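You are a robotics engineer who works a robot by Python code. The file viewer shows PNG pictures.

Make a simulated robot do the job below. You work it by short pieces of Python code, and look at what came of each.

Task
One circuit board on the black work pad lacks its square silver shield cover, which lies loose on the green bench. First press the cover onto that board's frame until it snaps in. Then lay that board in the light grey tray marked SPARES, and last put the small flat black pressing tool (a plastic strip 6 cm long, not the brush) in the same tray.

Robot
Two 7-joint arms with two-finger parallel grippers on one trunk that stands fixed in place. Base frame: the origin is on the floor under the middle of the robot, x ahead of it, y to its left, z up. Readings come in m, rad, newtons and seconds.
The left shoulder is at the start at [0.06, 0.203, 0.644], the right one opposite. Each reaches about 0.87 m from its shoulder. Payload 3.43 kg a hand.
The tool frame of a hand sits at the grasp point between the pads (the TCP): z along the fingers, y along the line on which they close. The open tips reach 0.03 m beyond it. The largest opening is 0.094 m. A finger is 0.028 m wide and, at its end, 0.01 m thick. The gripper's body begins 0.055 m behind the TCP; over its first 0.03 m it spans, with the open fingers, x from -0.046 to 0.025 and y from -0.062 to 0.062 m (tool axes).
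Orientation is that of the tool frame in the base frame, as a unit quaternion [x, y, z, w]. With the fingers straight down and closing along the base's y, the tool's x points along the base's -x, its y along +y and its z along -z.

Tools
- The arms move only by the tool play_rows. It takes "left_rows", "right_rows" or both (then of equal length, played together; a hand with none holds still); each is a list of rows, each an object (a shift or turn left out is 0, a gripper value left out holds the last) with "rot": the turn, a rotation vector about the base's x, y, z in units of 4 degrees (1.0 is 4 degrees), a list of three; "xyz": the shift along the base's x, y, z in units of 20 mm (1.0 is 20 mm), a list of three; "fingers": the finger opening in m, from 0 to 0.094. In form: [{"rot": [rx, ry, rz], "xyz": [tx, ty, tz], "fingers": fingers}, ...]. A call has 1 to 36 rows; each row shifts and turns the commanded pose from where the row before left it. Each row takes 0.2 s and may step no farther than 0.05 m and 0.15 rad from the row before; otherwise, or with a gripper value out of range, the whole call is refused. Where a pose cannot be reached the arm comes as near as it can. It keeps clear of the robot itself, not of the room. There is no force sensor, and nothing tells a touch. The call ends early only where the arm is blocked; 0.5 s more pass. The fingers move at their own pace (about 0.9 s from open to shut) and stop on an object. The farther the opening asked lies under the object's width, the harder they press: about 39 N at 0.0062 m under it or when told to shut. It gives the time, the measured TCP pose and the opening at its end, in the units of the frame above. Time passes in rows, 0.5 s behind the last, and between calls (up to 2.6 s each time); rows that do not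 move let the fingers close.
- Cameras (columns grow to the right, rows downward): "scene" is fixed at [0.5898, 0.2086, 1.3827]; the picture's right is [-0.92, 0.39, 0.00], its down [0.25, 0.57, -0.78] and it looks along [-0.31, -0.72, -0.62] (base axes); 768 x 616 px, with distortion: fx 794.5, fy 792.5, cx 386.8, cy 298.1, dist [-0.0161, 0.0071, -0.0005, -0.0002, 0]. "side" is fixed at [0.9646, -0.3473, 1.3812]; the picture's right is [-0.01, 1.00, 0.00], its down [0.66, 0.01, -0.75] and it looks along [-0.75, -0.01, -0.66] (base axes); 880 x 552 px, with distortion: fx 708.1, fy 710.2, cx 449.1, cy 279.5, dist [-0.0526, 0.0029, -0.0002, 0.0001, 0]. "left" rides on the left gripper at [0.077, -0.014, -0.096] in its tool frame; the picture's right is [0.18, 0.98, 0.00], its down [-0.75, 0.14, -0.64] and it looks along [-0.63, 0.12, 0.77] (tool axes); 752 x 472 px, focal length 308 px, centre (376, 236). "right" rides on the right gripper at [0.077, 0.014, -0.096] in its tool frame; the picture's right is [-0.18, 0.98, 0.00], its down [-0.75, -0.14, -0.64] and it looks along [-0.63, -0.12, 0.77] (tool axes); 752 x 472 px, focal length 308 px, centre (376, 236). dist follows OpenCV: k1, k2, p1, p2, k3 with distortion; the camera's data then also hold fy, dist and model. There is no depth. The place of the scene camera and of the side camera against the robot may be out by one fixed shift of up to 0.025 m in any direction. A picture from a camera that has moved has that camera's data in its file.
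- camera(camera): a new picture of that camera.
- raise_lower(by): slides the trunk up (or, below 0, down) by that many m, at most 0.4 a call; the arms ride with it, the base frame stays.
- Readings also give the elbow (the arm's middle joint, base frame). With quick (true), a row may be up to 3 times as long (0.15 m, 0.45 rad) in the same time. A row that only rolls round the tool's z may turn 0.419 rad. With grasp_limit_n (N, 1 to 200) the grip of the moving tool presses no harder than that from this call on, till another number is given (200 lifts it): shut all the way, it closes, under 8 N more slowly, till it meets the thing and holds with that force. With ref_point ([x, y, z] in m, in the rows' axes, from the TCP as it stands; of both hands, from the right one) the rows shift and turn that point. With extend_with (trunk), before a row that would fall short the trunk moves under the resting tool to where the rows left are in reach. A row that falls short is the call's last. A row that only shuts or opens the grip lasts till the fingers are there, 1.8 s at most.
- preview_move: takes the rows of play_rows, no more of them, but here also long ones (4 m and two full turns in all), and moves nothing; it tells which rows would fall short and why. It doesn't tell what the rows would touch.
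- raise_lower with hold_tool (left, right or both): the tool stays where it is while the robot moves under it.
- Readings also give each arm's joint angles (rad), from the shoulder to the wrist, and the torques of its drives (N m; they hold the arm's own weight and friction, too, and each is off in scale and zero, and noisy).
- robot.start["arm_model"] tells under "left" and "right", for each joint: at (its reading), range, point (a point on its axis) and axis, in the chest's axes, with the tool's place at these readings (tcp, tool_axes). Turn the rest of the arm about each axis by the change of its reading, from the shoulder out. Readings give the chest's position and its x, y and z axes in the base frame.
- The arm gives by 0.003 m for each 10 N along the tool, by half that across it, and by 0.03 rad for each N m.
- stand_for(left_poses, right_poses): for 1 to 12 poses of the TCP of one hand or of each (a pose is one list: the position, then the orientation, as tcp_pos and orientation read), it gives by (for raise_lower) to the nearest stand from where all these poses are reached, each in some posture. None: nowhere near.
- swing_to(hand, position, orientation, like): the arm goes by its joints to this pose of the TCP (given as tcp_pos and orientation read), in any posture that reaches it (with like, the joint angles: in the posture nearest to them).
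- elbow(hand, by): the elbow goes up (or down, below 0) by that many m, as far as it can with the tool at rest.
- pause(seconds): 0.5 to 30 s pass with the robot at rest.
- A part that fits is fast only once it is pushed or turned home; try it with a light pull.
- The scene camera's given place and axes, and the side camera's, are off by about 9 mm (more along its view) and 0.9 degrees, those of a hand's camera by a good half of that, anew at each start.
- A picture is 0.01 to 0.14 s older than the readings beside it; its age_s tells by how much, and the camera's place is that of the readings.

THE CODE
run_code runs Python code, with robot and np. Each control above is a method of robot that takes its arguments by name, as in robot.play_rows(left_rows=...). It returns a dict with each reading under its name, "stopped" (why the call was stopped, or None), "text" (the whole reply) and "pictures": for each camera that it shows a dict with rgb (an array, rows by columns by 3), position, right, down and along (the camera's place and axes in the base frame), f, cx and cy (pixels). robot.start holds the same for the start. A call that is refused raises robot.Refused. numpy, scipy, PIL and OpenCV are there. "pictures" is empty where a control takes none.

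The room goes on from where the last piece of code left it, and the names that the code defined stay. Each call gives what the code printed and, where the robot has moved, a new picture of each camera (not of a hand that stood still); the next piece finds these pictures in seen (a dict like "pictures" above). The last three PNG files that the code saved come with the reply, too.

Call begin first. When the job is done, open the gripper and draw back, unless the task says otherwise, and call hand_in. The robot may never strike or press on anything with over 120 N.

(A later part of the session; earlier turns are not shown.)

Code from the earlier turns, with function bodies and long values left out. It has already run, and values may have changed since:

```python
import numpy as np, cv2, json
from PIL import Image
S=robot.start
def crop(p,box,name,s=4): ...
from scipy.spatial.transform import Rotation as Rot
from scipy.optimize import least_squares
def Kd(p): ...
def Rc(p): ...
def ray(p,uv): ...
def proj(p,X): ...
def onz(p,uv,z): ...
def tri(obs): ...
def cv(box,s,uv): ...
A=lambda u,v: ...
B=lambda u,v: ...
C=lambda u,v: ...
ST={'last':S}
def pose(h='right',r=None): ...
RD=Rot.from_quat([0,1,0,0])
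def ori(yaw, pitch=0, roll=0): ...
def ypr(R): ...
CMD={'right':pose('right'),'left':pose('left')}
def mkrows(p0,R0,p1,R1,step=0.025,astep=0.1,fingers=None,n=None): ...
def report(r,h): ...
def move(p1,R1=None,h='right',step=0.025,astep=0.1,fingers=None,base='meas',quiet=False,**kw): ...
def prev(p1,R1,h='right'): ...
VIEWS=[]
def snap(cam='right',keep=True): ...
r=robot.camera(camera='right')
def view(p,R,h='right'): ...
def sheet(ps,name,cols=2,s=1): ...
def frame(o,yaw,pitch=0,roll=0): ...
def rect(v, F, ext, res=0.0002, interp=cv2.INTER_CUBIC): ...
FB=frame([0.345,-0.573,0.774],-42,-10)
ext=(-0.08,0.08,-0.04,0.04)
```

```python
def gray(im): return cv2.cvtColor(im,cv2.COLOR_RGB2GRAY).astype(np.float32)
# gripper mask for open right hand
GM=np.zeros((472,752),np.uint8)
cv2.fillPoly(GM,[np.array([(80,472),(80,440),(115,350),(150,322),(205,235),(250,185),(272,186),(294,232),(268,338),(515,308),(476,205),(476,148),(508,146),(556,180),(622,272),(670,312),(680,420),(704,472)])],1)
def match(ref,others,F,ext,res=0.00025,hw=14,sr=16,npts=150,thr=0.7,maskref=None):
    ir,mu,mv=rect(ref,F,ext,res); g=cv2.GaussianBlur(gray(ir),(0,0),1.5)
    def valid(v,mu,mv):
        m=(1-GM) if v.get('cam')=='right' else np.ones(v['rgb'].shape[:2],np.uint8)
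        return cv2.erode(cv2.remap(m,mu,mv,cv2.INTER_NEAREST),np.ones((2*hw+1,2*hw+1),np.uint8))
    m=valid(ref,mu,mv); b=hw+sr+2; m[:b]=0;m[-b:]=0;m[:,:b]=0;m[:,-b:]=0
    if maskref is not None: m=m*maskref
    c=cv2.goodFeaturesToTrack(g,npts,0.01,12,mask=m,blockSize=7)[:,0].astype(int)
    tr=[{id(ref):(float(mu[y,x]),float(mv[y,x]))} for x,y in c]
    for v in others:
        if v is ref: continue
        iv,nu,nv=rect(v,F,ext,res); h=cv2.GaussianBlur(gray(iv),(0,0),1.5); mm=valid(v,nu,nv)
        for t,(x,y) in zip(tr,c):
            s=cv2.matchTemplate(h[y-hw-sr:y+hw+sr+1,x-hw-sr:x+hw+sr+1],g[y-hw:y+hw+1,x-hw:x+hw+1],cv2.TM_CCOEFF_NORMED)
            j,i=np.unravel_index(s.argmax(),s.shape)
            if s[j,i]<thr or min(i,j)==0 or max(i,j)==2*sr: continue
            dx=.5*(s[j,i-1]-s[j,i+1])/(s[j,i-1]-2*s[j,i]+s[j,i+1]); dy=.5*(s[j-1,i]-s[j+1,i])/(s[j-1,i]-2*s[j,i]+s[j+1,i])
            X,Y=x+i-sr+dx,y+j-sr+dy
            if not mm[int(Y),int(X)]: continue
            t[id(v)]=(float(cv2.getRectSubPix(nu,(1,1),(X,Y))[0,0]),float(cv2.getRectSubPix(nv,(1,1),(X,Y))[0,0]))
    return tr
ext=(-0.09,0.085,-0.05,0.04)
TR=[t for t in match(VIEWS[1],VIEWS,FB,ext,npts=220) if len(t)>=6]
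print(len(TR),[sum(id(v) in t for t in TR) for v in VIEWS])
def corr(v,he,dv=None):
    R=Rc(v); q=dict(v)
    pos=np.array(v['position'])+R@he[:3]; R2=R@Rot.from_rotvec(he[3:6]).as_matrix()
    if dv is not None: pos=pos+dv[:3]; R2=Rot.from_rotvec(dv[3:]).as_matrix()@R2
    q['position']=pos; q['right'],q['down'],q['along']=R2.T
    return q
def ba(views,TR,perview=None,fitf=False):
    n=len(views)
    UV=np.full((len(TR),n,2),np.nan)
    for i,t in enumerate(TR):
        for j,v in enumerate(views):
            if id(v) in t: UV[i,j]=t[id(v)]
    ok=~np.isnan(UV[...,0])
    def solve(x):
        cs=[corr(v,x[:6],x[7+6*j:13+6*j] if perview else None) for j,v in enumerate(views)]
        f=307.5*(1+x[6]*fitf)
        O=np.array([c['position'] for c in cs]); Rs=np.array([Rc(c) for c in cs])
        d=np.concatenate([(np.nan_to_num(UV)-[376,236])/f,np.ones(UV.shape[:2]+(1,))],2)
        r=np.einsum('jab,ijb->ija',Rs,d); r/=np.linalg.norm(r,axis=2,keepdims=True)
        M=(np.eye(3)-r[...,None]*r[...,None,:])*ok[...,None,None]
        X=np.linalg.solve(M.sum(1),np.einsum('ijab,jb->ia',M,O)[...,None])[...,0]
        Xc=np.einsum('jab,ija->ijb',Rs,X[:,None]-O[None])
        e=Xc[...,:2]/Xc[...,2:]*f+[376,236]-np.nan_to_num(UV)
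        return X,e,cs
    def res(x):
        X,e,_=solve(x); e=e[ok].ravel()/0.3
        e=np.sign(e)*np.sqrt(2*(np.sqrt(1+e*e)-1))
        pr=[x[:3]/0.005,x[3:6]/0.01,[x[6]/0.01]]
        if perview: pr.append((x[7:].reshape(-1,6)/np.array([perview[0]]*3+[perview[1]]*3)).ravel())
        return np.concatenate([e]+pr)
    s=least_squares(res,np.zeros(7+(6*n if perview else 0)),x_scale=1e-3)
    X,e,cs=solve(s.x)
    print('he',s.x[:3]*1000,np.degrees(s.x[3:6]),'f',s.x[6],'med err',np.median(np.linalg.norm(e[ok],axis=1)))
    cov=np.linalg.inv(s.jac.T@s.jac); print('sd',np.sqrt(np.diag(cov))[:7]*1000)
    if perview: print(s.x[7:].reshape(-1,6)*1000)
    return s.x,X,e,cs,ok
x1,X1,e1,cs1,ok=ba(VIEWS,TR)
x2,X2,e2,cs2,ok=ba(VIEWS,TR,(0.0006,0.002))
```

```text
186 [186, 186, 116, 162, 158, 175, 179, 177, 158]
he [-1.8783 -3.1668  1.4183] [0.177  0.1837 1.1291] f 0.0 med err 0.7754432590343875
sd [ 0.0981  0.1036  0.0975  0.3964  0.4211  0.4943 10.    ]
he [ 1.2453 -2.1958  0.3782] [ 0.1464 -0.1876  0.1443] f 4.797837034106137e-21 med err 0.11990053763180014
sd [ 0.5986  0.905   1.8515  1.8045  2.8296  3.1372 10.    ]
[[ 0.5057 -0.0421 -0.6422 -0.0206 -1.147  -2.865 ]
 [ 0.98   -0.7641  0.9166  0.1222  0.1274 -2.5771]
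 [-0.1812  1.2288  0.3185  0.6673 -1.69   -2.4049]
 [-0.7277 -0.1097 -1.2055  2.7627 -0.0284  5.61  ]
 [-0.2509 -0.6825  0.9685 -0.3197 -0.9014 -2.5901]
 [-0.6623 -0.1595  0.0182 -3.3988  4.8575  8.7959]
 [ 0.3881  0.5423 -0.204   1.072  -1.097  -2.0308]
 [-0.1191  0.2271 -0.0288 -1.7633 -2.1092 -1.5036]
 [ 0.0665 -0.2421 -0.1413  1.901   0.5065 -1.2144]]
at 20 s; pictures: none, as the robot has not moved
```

```python
CT=np.mean([v['tcp'][1].inv().apply(v['position']-v['tcp'][0]) for v in VIEWS],0)
CR=Rot.from_matrix([ (v['tcp'][1].inv()*Rot.from_matrix(Rc(v))).as_matrix() for v in VIEWS]).mean()
print(CT,CR.as_matrix())
def fromtcp(v,w=1):
    q=dict(v);p,R=v['tcp']; q['position']=w*(p+R.apply(CT))+(1-w)*np.array(v['position'])
    R0=Rot.from_matrix(Rc(v)); R1=R*CR; Rn=Rot.from_rotvec(w*(R1*R0.inv()).as_rotvec())*R0
    q['right'],q['down'],q['along']=Rn.as_matrix().T; return q
for w in (1,0.5):
    V2=[fromtcp(v,w) for v in VIEWS]
    TR2=[{id(b):t[id(a)] for a,b in zip(VIEWS,V2) if id(a) in t} for t in TR]
    ba(V2,TR2); ba(V2,TR2,(0.0006,0.002))
```

```text
[ 0.0772  0.0142 -0.0971] [[-0.1839 -0.7538 -0.6309]
 [ 0.983  -0.1407 -0.1184]
 [ 0.0005 -0.6419  0.7668]]
he [ 4.0251 -0.767  -0.111 ] [ 0.3391 -0.897  -0.0592] f 0.0 med err 0.7626215170394739
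sd [ 0.0898  0.102   0.0974  0.3974  0.3719  0.4207 10.    ]
he [ 1.5832 -1.8654  1.2966] [ 0.1298 -0.2055  0.1091] f -6.713942866003668e-20 med err 0.11806816913113556
sd [ 0.5972  0.901   1.8486  1.8034  2.829   3.1365 10.    ]
[[-0.1469  0.3658  0.2285 -0.099  -0.1213 -3.6583]
 [ 0.9444 -0.2358 -0.086   1.9185  0.4417 -4.2936]
 [ 0.3827  0.1998 -0.135  -0.228  -0.9861 -0.4807]
 [-0.2376 -0.8072 -0.1046  0.6494  0.5922  5.6581]
 [-0.4947  0.142   0.2012  1.03    0.2619 -0.5392]
 [-0.1918 -0.0395 -0.166  -2.4789  3.7958  9.5719]
 [-0.2171  0.0856  0.0149 -0.6861 -0.6904 -2.0849]
 [-0.1717 -0.3746 -0.2031 -1.8776 -3.8316 -2.7592]
 [ 0.1306  0.6645  0.2496  2.5261  0.7437 -1.6133]]
he [ 1.2564 -2.1362  0.6659] [ 0.2172 -0.3831  0.5908] f 0.0 med err 0.6526526501089612
sd [ 0.0911  0.0994  0.0922  0.3851  0.3868  0.45   10.    ]
he [ 1.4131 -2.0346  0.8591] [ 0.1381 -0.1961  0.1264] f -9.853605105053711e-21 med err 0.11853744799525127
sd [ 0.5979  0.903   1.85    1.8039  2.8292  3.1368 10.    ]
[[ 0.1816  0.1609 -0.2098 -0.0585 -0.6348 -3.261 ]
 [ 0.9636 -0.4978  0.4174  1.023   0.2829 -3.4344]
 [ 0.0986  0.7119  0.0927  0.2129 -1.3356 -1.4437]
 [-0.4825 -0.4585 -0.6544  1.7041  0.2817  5.636 ]
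 [-0.3741 -0.2707  0.5865  0.3567 -0.3188 -1.5644]
 [-0.4269 -0.0985 -0.0741 -2.9368  4.3252  9.184 ]
 [ 0.0859  0.3148 -0.095   0.1945 -0.8916 -2.0572]
 [-0.1449 -0.0743 -0.1172 -1.8215 -2.9718 -2.132 ]
 [ 0.0986  0.2115  0.0534  2.2156  0.6251 -1.4138]]
at 20 s; pictures: none, as the robot has not moved
```

```python
V2=[fromtcp(v,0.8) for v in VIEWS]
TR2=[{id(b):t[id(a)] for a,b in zip(VIEWS,V2) if id(a) in t} for t in TR]
x2,X2,e2,CS,ok=ba(V2,TR2,(0.0005,0.003))
HE=x2[:6]
err=np.array([np.sqrt((e2[i][ok[i]]**2).sum(1).mean()) for i in range(len(X2))])
L=FB[1].inv().apply(X2-FB[0])
sel=(err<0.25)&(L[:,0]<0.03)&(L[:,0]>-0.037)
import matplotlib; matplotlib.use('Agg'); import matplotlib.pyplot as plt
fig,ax=plt.subplots(2,1,figsize=(12,9)); g=err<0.35
ax[0].scatter(L[g,0]*1e3,L[g,2]*1e3,c=L[g,1]); ax[0].grid(); ax[1].scatter(L[g,0]*1e3,L[g,1]*1e3,c=L[g,2]*1e3,vmin=-3,vmax=5,cmap='jet'); ax[1].axis('equal'); plt.savefig('a.png')
sheet([rect(CS[i],FB,(-0.03,0.025,-0.035,0.02),0.0001)[0] for i in (1,3,4,5,6,8)],'b.png',3)
FC=frame([0.352,-0.463,0.759],-45)
sheet([rect(CS[i],FC,(-0.03,0.03,-0.03,0.03),0.00012)[0] for i in (0,2,3,4,7,8)],'c.png',3)
```

```text
he [ 1.7279 -1.9758  1.1547] [ 0.1615 -0.2435  0.1341] f -1.6181057813936343e-19 med err 0.1178495031394532
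sd [ 0.5805  0.828   1.6922  2.2854  3.2178  3.3993 10.    ]
[[ 0.0334  0.2926  0.0598  0.0057 -0.3677 -3.6851]
 [ 0.9103 -0.363   0.1162  1.8239  0.1652 -4.0602]
 [ 0.214   0.3421 -0.0237  0.2951 -1.5247 -0.7471]
 [-0.4592 -0.6178 -0.2878  1.1612  0.3185  5.9756]
 [-0.338  -0.0497  0.3494  1.103   0.1298 -1.1719]
 [-0.2337  0.0207 -0.1617 -3.0655  4.4726  9.4369]
 [-0.106   0.2284 -0.1001 -0.4756 -0.8884 -2.5266]
 [-0.1976 -0.2171 -0.1688 -1.856  -3.6676 -2.2038]
 [ 0.176   0.3642  0.2165  3.3313  1.3404 -1.806 ]]
Traceback (most recent call last):
  File "code8", line 9, in <module>
    import matplotlib; matplotlib.use('Agg'); import matplotlib.pyplot as plt
    ^^^^^^^^^^^^^^^^^
ModuleNotFoundError: No module named 'matplotlib'
at 20 s; pictures: none, as the robot has not moved
```

```python
def fitplane(X,it=5):
    k=np.ones(len(X),bool)
    for _ in range(it):
        c=X[k].mean(0); n=np.linalg.svd(X[k]-c)[2][2]; n*=np.sign(n[2]); d=(X-c)@n; k=np.abs(d)<2*d[k].std()
    return c,n,d,k
sel=(err<0.3)&(L[:,0]<0.035)&(L[:,0]>-0.037)&~((abs(L[:,0]+0.004)<0.022)&(abs(L[:,1]+0.009)<0.022))
c,n,d,k=fitplane(X2[sel]); print(sel.sum(),k.sum(),c,n,d[k].std(),np.degrees(np.arccos(n[2])),np.degrees(np.arctan2(-n[1],-n[0])))
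selw=(err<0.3)&(L[:,0]<-0.041)
c2,n2,d2,k2=fitplane(X2[selw]); print(selw.sum(),c2,n2,d2[k2].std(),(c2-c)@n)
inside=(err<0.4)&((abs(L[:,0]+0.004)<0.02)&(abs(L[:,1]+0.009)<0.02))
print(np.c_[L[inside,:2]*1e3,(X2[inside]-c)@n*1e3].round(1))
sheet([rect(CS[i],FB,(-0.03,0.025,-0.035,0.02),0.0001)[0] for i in (1,3,4,5,6,8)],'b.png',3)
FC=frame([0.352,-0.463,0.759],-45)
sheet([rect(CS[i],FC,(-0.03,0.03,-0.03,0.03),0.00012)[0] for i in (0,2,3,4,7,8)],'c.png',3)
```

```text
65 49 [ 0.3445 -0.5757  0.7703] [-0.1511  0.1459  0.9777] 0.00015215742516712838 12.124883776092897 -43.997435988708
36 [ 0.2977 -0.5427  0.7578] [-0.1519  0.1402  0.9784] 7.848684081884286e-05 -0.00033409198378035363
[[ 14.1   9.3   0.1]
 [-23.5 -27.3   0.9]
 [-19.6 -14.    1.4]
 [-12.6 -22.3   1. ]
 [-12.3 -14.6   1.3]
 [-19.8 -22.5   1. ]
 [ 15.6 -18.4   0.2]
 [ 12.6 -28.9   0.2]
 [ -0.6 -28.4  -0.1]
 [ -2.3 -11.   -0.7]]
at 20 s; pictures: b.png, c.png
```

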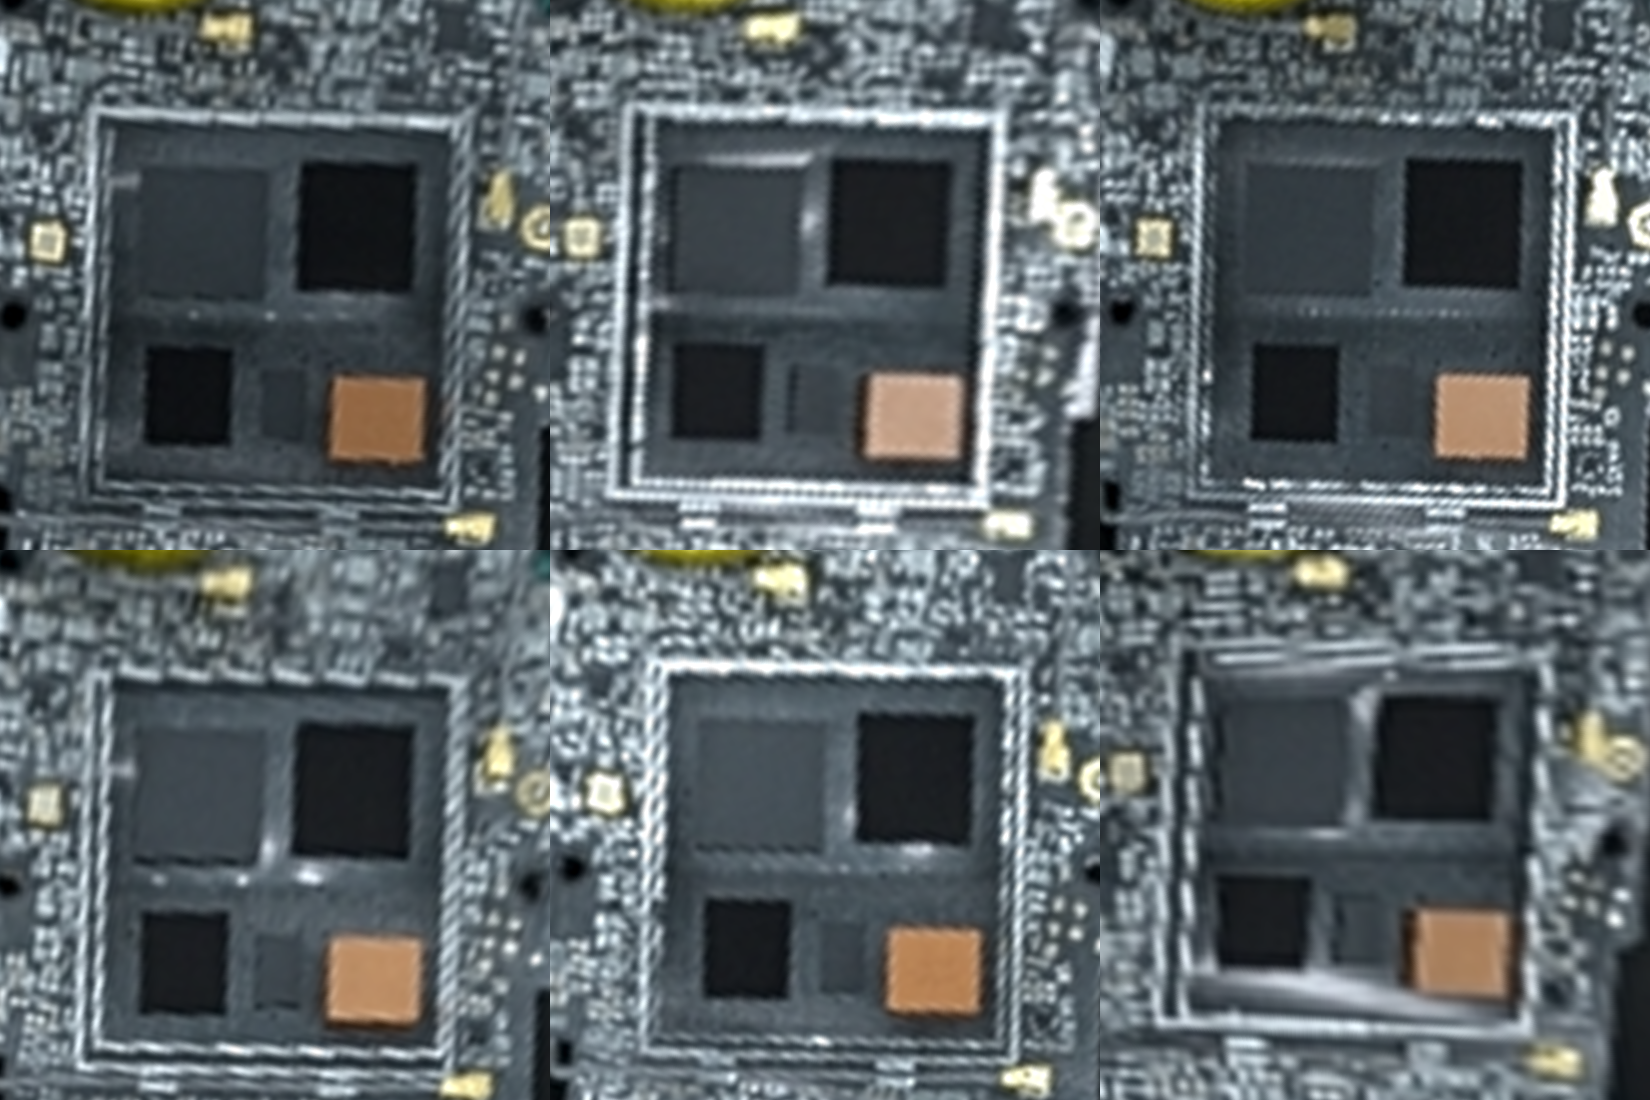

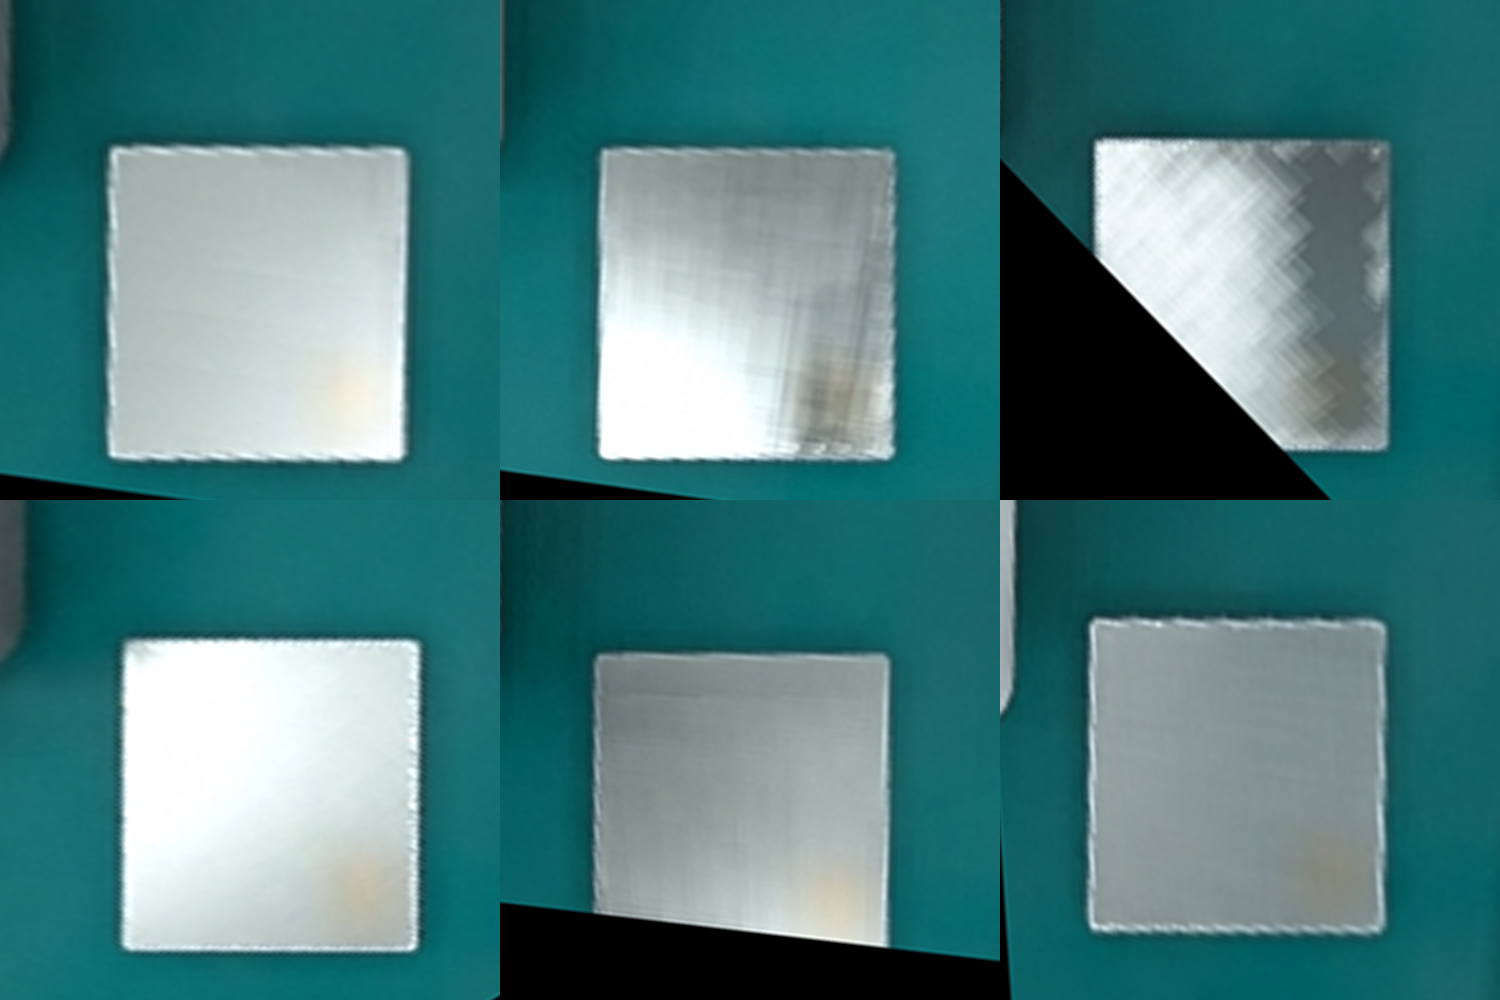

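```python
def r2w(F,ext,res,col,row): return F[0]+F[1].apply([ext[1]-row*res,ext[3]-col*res,0])
def covercorners(v,F,ext=(-0.03,0.03,-0.03,0.03),res=0.0001):
    im=rect(v,F,ext,res)[0].astype(np.float32); r=im[...,0]
    m=(r>60).astype(np.uint8); n,lab=cv2.connectedComponents(m); m=(lab==lab[330,310]).astype(np.uint8)
    cnt=max(cv2.findContours(m,cv2.RETR_EXTERNAL,cv2.CHAIN_APPROX_NONE)[0],key=len)[:,0].astype(float)
    (cx,cy),(w,h),a=cv2.minAreaRect(cnt.astype(np.float32))
    b=cv2.boxPoints(((cx,cy),(w,h),a)); b=b[np.argsort(np.arctan2(b[:,1]-cy,b[:,0]-cx))]
    return [proj(v,r2w(F,ext,res,*q))[0] for q in b]
cc={i:covercorners(CS[i],FC) for i in (0,2,4,8)}
COV=[]
for k in range(4):
    X,e=tri([(CS[i],cc[i][k]) for i in cc]); COV.append(X); print(X,e)
COV=np.array(COV); print(COV.mean(0),np.linalg.norm(COV-np.roll(COV,1,0),axis=1), np.degrees(np.arctan2(*(COV[0]+COV[1]-COV[2]-COV[3])[[1,0]])))
nb=np.array([-0.1515,0.1425,0.978]); nb/=np.linalg.norm(nb)
def mkframe(o,n,yaw):
    x=np.array([np.cos(np.radians(yaw)),np.sin(np.radians(yaw)),0.]); x[2]=-(x@n)/n[2]; x/=np.linalg.norm(x)
    return np.array(o,float),Rot.from_matrix(np.array([x,np.cross(n,x),n]).T)
o=FB[0]+FB[1].apply([-0.005,-0.007,0]); o-=nb*((o-c)@nb)
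FB2=mkframe(o,nb,-43.8)
def avgrect(vs,F,ext,res): return np.mean([rect(v,F,ext,res)[0].astype(float) for v in vs],0).astype(np.uint8)
vs=[CS[i] for i in (0,1,3,4,5,6,7,8)]
ims=[avgrect(vs,(FB2[0]+nb*h,FB2[1]),(-0.027,0.027,-0.027,0.027),0.0001) for h in (-0.0005,0,0.0007,0.0014,0.002,0.003)]
sheet(ims,'a.png',3); print(FB2[0])
```

```text
[ 0.3756 -0.4597  0.7529] [array([-0. , -0.1]), array([0. , 0.2]), array([-0.4,  0.1]), array([-0.5, -0.3])]
[ 0.3491 -0.486   0.7525] [array([ 0.2, -0.2]), array([-0. ,  0.2]), array([-0.3,  0.1]), array([-0.2, -0.1])]
[ 0.3215 -0.4581  0.7525] [array([ 0.2, -0.1]), array([-0.1,  0.1]), array([-0.2, -0. ]), array([-0.1, -0.1])]
[ 0.348  -0.4319  0.753 ] [array([-0.1,  0.1]), array([-0. ,  0.2]), array([-0.2, -0. ]), array([-0.4, -0.3])]
[ 0.3486 -0.4589  0.7527] [0.0392 0.0373 0.0392 0.0373] -45.33905409518404
[ 0.3373 -0.5755  0.7692]
at 20 s; pictures: a.png
```

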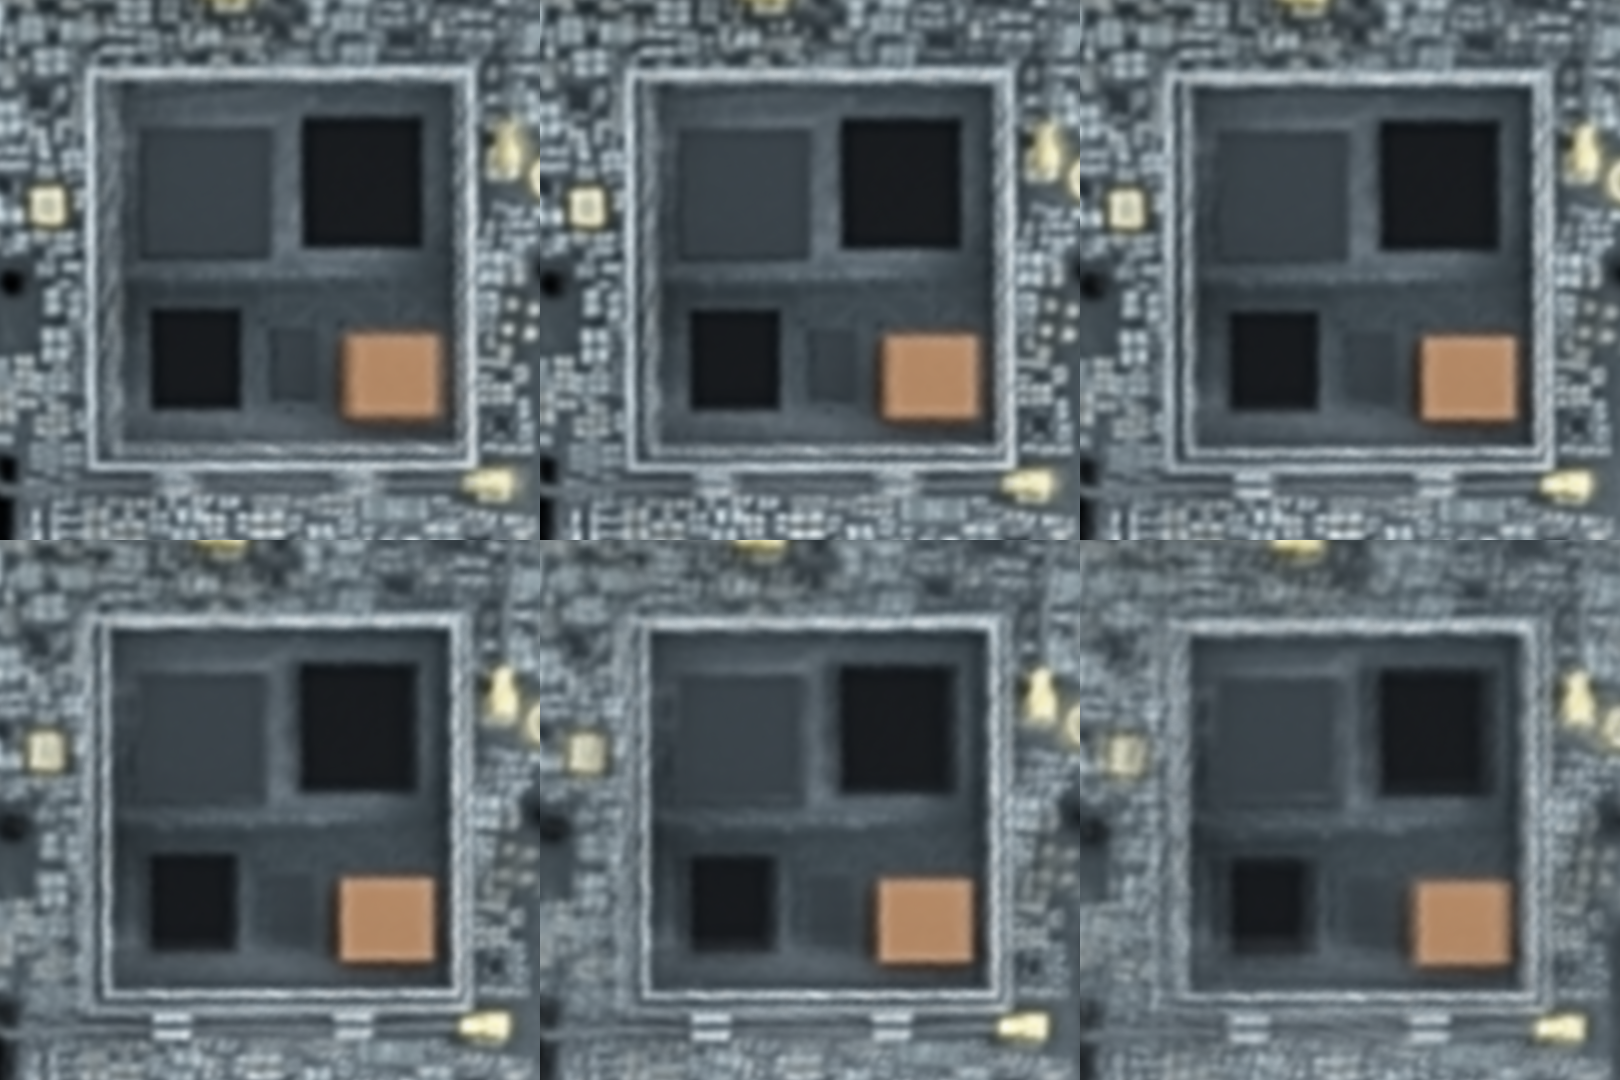

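```python
FRM=(FB2[0]+FB2[1].apply([0.00005,-0.00115,0]),FB2[1])
CC=COV.mean(0)
move([CC[0],CC[1],0.86],ori(-45.3))
def grip(w,h='right',n=1,**kw):
    r=robot.play_rows(**{h+'_rows':[{'fingers':w}]*n},**kw); ST['last']=r; report(r,h); return r
G=[snap(keep=False)]
for w in (0.05,0.0):
    grip(w); G.append(snap(keep=False))
sheet([g['rgb'][120:340,220:560] for g in G],'a.png',2,2.4)
sd=robot.camera(camera='side')['pictures']['side']; sc=robot.camera(camera='scene')['pictures']['scene']
print(proj(sd,pose()[0]),proj(sc,pose()[0]))
u,v=proj(sd,pose()[0])[0].astype(int); a=sd['rgb'][v-70:v+50,u-60:u+60]
u,v=proj(sc,pose()[0])[0].astype(int); b=sc['rgb'][v-70:v+50,u-60:u+60]
sheet([a,b],'b.png',2,6)
```

```text
right t 22.8 pos [ 0.3481 -0.4571  0.8593] ypr [-45.18  -0.08   0.41] gap 0.0941 stop None
right t 23.6 pos [ 0.3482 -0.4569  0.8598] ypr [-45.18   0.06  -0.15] gap 0.0498 stop None
right t 24.4 pos [ 0.3482 -0.4584  0.8594] ypr [-45.18   0.17  -0.19] gap 0.0001 stop None
[[358.1375 262.7734]] [[350.3344 268.8386]]
at 24 s; pictures: scene, right, side, a.png, b.png
```

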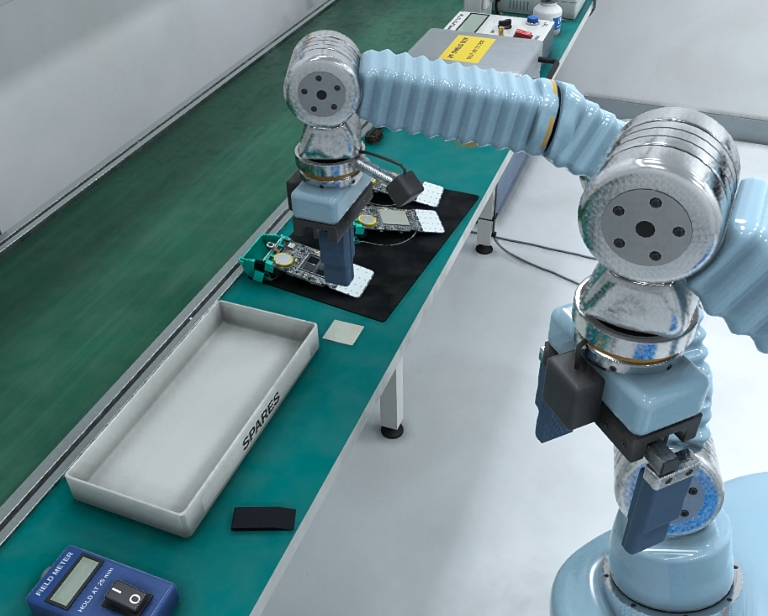

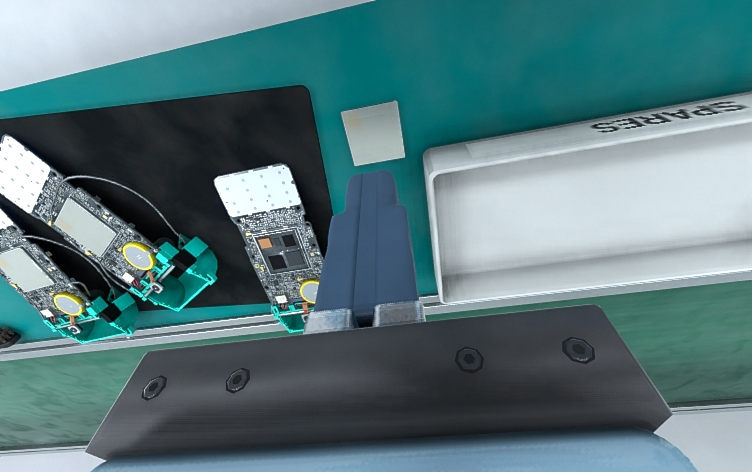

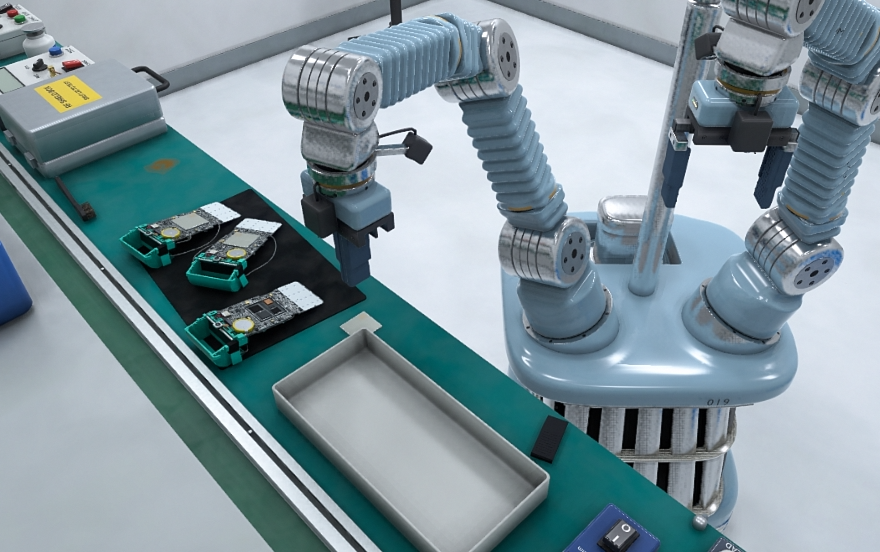

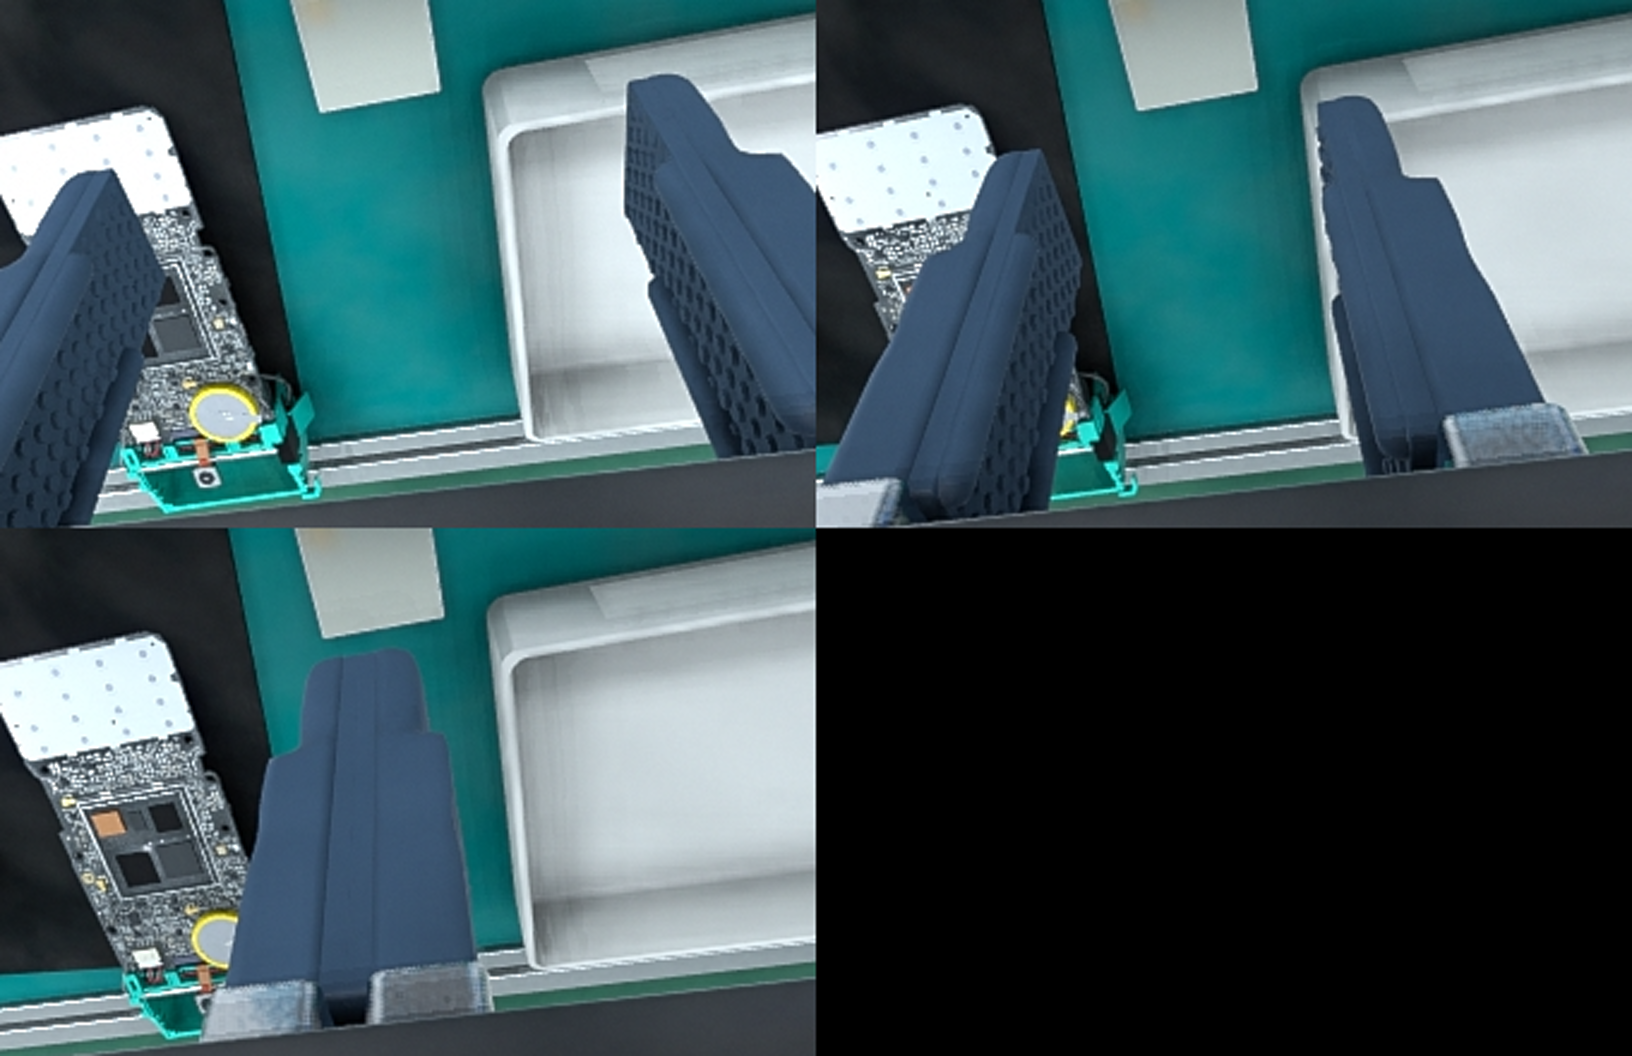

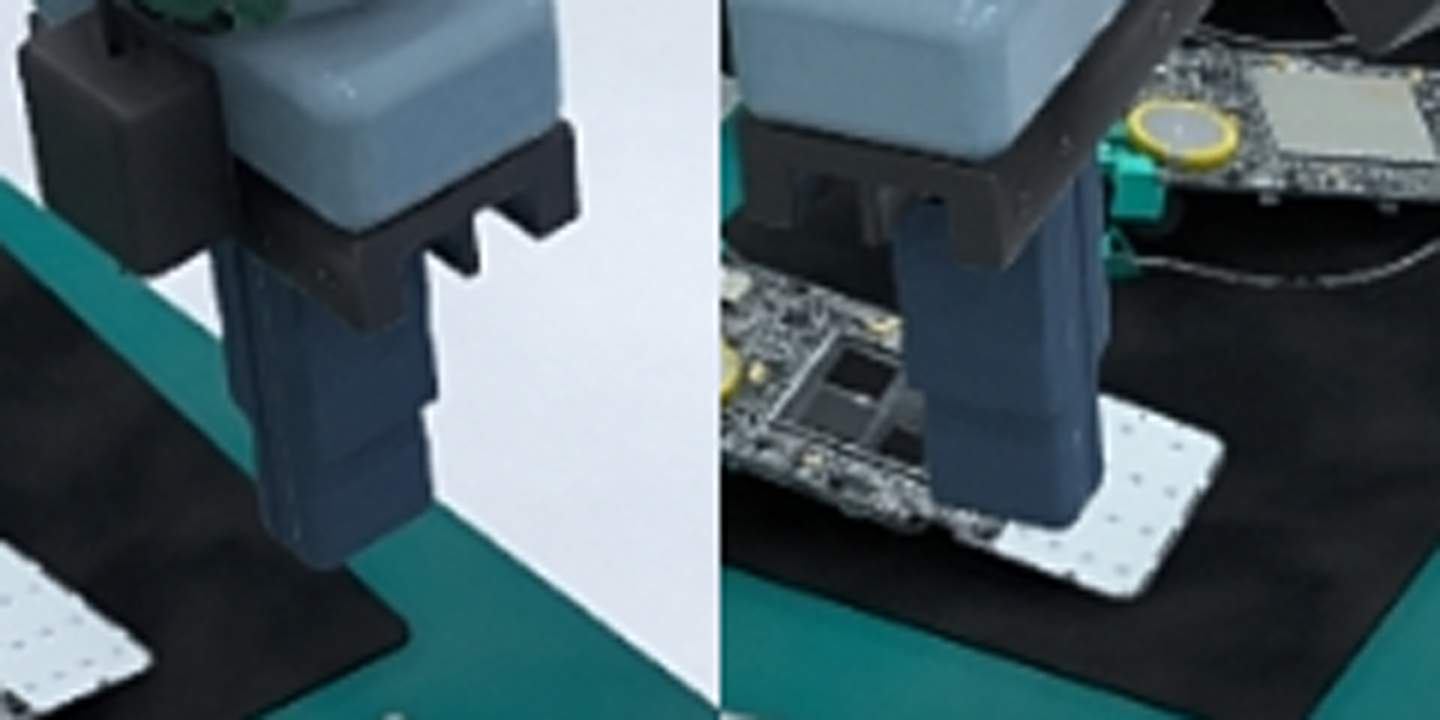

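```python
def toolcam(he=None):
    q={'position':CT.copy(),'f':307.5,'cx':376.,'cy':236.}; q['right'],q['down'],q['along']=CR.as_matrix().T
    return corr(q,HE if he is None else he)
TC=toolcam(); print(TC['position'])
def sh(c,dy): q=dict(c); q['position']=c['position']-np.array([0,dy,0]); return q
f=lambda u,v:cv((220,120),2.4,(u,v))
print('near',tri([(sh(TC,-0.047),f(110,171)),(sh(TC,0.047),f(628,83)),(sh(TC,-0.0249),f(1040-816,150)),(sh(TC,0.0249),f(1318-816,103))]))
print('far',tri([(sh(TC,-0.047),f(165,275)),(sh(TC,0.047),f(626,213)),(sh(TC,-0.0249),f(1081-816,262))]))
def cam(v): return corr(fromtcp(v,0.8),HE)
g=cam(G[2]); print(onz(g,(423,152),0.79),onz(g,(441,301),0.79))
print('bench-ish padcorner',tri([(g,(309,86)),(CS[3],(261,492-472)),(CS[8],(964-752,583-472))]))
crop(G[0],(230,110,330,280),'a.png',7);crop(G[0],(450,130,550,280),'b.png',7)
```

```text
[ 0.0777  0.016  -0.0949]
near (array([0.0162, 0.001 , 0.0229]), [array([ 0.1, -0.1]), array([ 0.8, -0.7]), array([0.2, 0.4]), array([-1.1,  0.3])])
far (array([-0.0107,  0.001 ,  0.0235]), [array([-0.2,  1.4]), array([-0.4, -1.9]), array([0.6, 0.4])])
[ 0.3681 -0.4394  0.79  ] [ 0.4654 -0.5336  0.79  ]
bench-ish padcorner (array([ 0.2976, -0.4574,  0.7502]), [array([-0.7,  0.7]), array([-0.8, -0.1]), array([-0. , -1.2])])
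at 24 s; pictures: a.png, b.png
```

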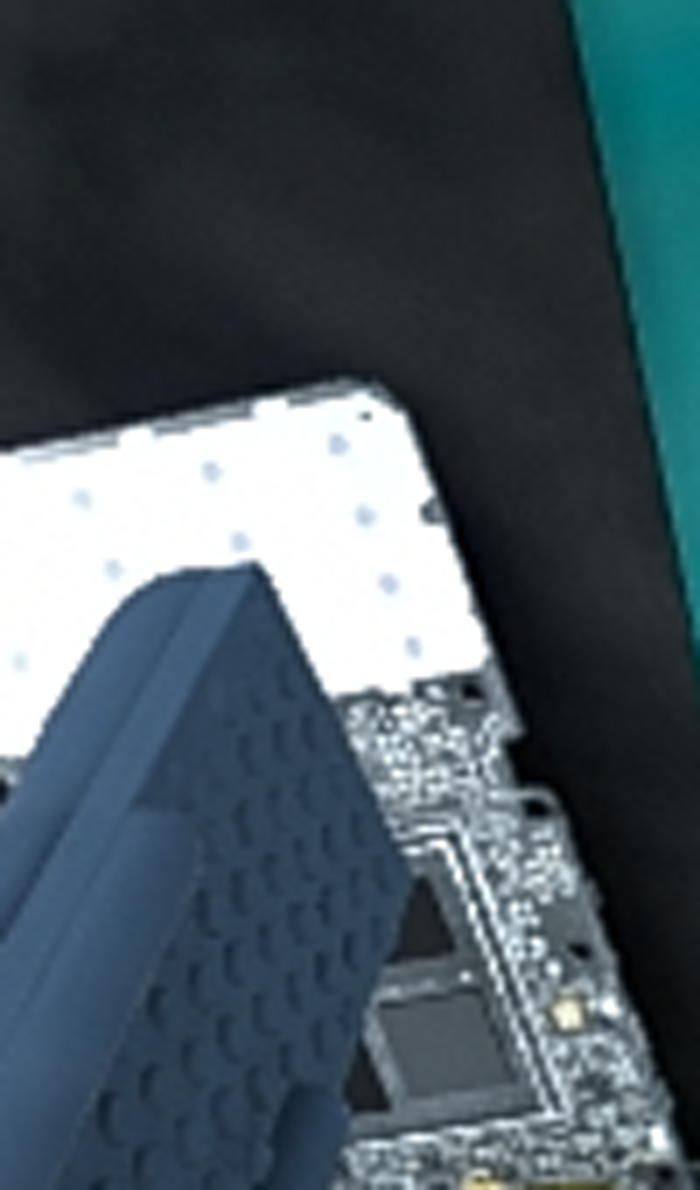

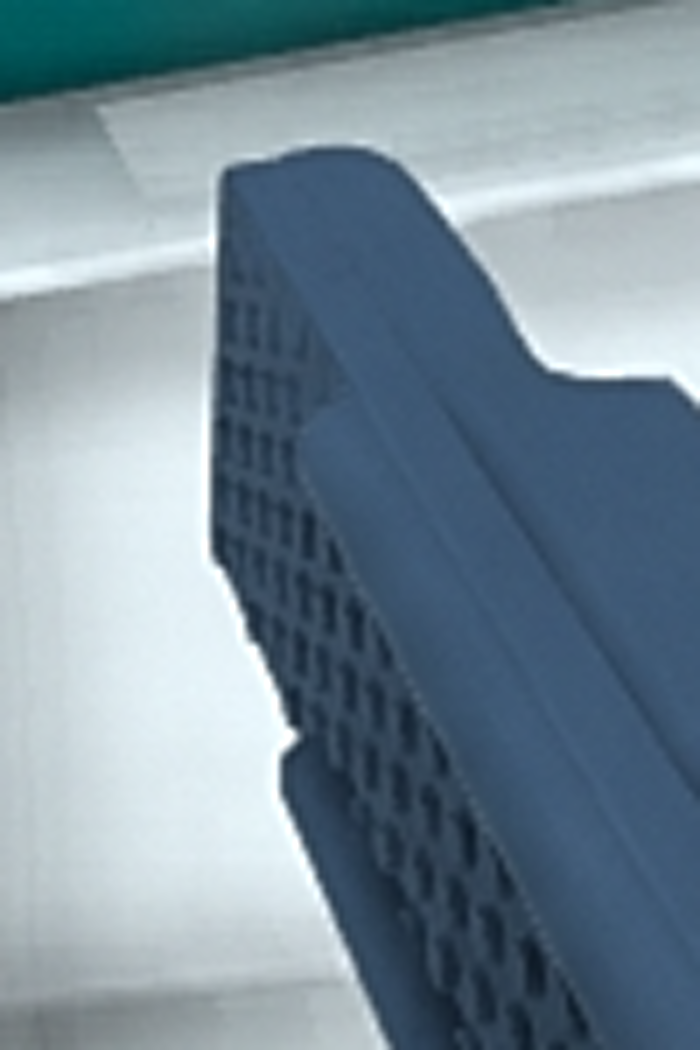

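```python
FC2=frame(CC,-45.34)
for z in (0.781,0.786):
    pass
o=[(g,(432,176)),(CS[2],(1206-752,97)),(CS[1],(603,33)),(CS[7],(534,565-472))]
X,e=tri(o); print(X,e,FC2[1].inv().apply(X-CC))
zt=X[2]
im=rect(g,frame([CC[0],CC[1],zt],-45.34),(-0.06,0.20,-0.05,0.2),0.0004)[0].copy()
cv2.rectangle(im,(int((0.2-0.0185)/0.0004),int((0.2-0.0195)/0.0004)),(int((0.2+0.0185)/0.0004),int((0.2+0.0195)/0.0004)),(255,0,0),1)
cv2.rectangle(im,(int((0.2-0.045)/0.0004),int((0.2-0.016)/0.0004)),(int((0.2-0.025)/0.0004),int((0.2+0.016)/0.0004)),(255,255,0),1)
Image.fromarray(im).save('a.png')
```

```text
[ 0.3837 -0.4485  0.7871] [array([ 0.8, -0.6]), array([-0. ,  0.3]), array([-0. , -0.9]), array([-1.2,  1.3])] [0.0174 0.0323 0.0344]
at 24 s; pictures: a.png
```

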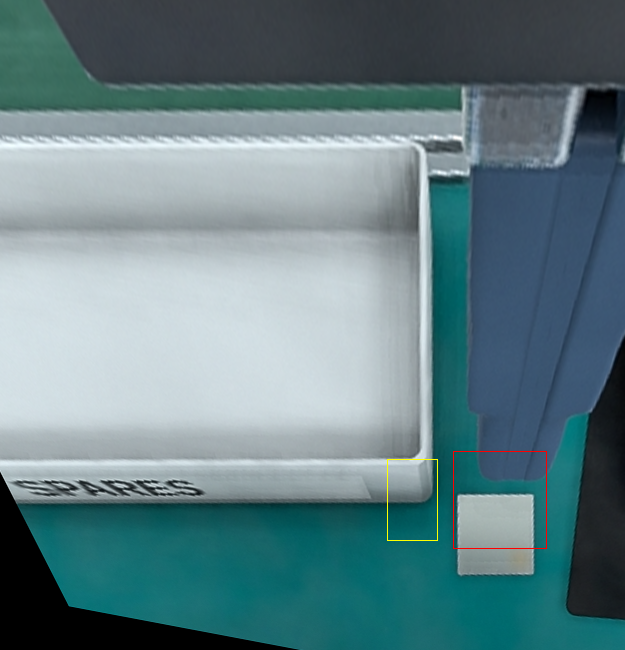

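```python
FING=np.array([0.0027,0.001,0.0235])  # centre of the pads' tip line in the (camera-calibrated) tool frame
def rel(d=(0,0,0),rot=(0,0,0),h='right',n=None,step=0.02,fingers=None,quiet=False,**kw):
    d=np.array(d,float); rv=np.radians(rot)
    n=n or max(1,int(np.ceil(max(np.linalg.norm(d)/step,np.linalg.norm(rv)/0.08))))
    row={'xyz':list(map(float,d/n/0.02)),'rot':list(map(float,np.array(rot,float)/n/4))}
    if fingers is not None: row['fingers']=fingers
    r=robot.play_rows(**{h+'_rows':[row]*n},**kw); ST['last']=r
    if not quiet: report(r,h)
    return r
Rg=ori(-45.34)
tgt=CC+FC2[1].apply([-0.003,0,0]); tgt[2]=0.795
grip(0.047)
move(tgt-Rg.apply(FING),Rg)
def cover_in_tool(v,F):
    c=cam(v); uv=np.array(covercorners(c,F))
    obj=np.array([[1,1,0],[1,-1,0],[-1,-1,0],[-1,1,0]])*[0.0196,0.01865,0]
    p,R=v['tcp']; x0=np.r_[R.inv().apply(F[0]-p),(R.inv()*F[1]).as_rotvec()]
    R0=R.inv()*F[1]
    def res(x): return np.r_[(proj(TC,x[:3]+(Rot.from_rotvec(x[3:])*R0).apply(obj))-uv).ravel()/0.2,x[3:5]/0.01]
    s=least_squares(res,np.r_[x0[:3],0,0,0]); print('cover-FING mm',(s.x[:3]-FING)*1e3,'rot',(Rot.from_rotvec(s.x[3:])*R0*RD).as_rotvec(degrees=True),'res',np.abs(s.fun[:8]).max()*0.2)
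    return s.x
v=snap(keep=False); cover_in_tool(v,FC)
crop(v,(260,70,520,300),'a.png',4)
```

```text
right t 25.2 pos [ 0.3481 -0.4583  0.8598] ypr [-45.03  -0.26  -0.02] gap 0.0469 stop None
right t 26.3 pos [ 0.3477 -0.4589  0.8186] ypr [-45.65   0.     0.  ] gap 0.0469 stop None
cover-FING mm [-3.2068 -2.2139 41.7617] rot [-0.0472 -0.2438 -0.4684] res 0.054348833279505016
at 26 s; pictures: scene, right, side, a.png
```

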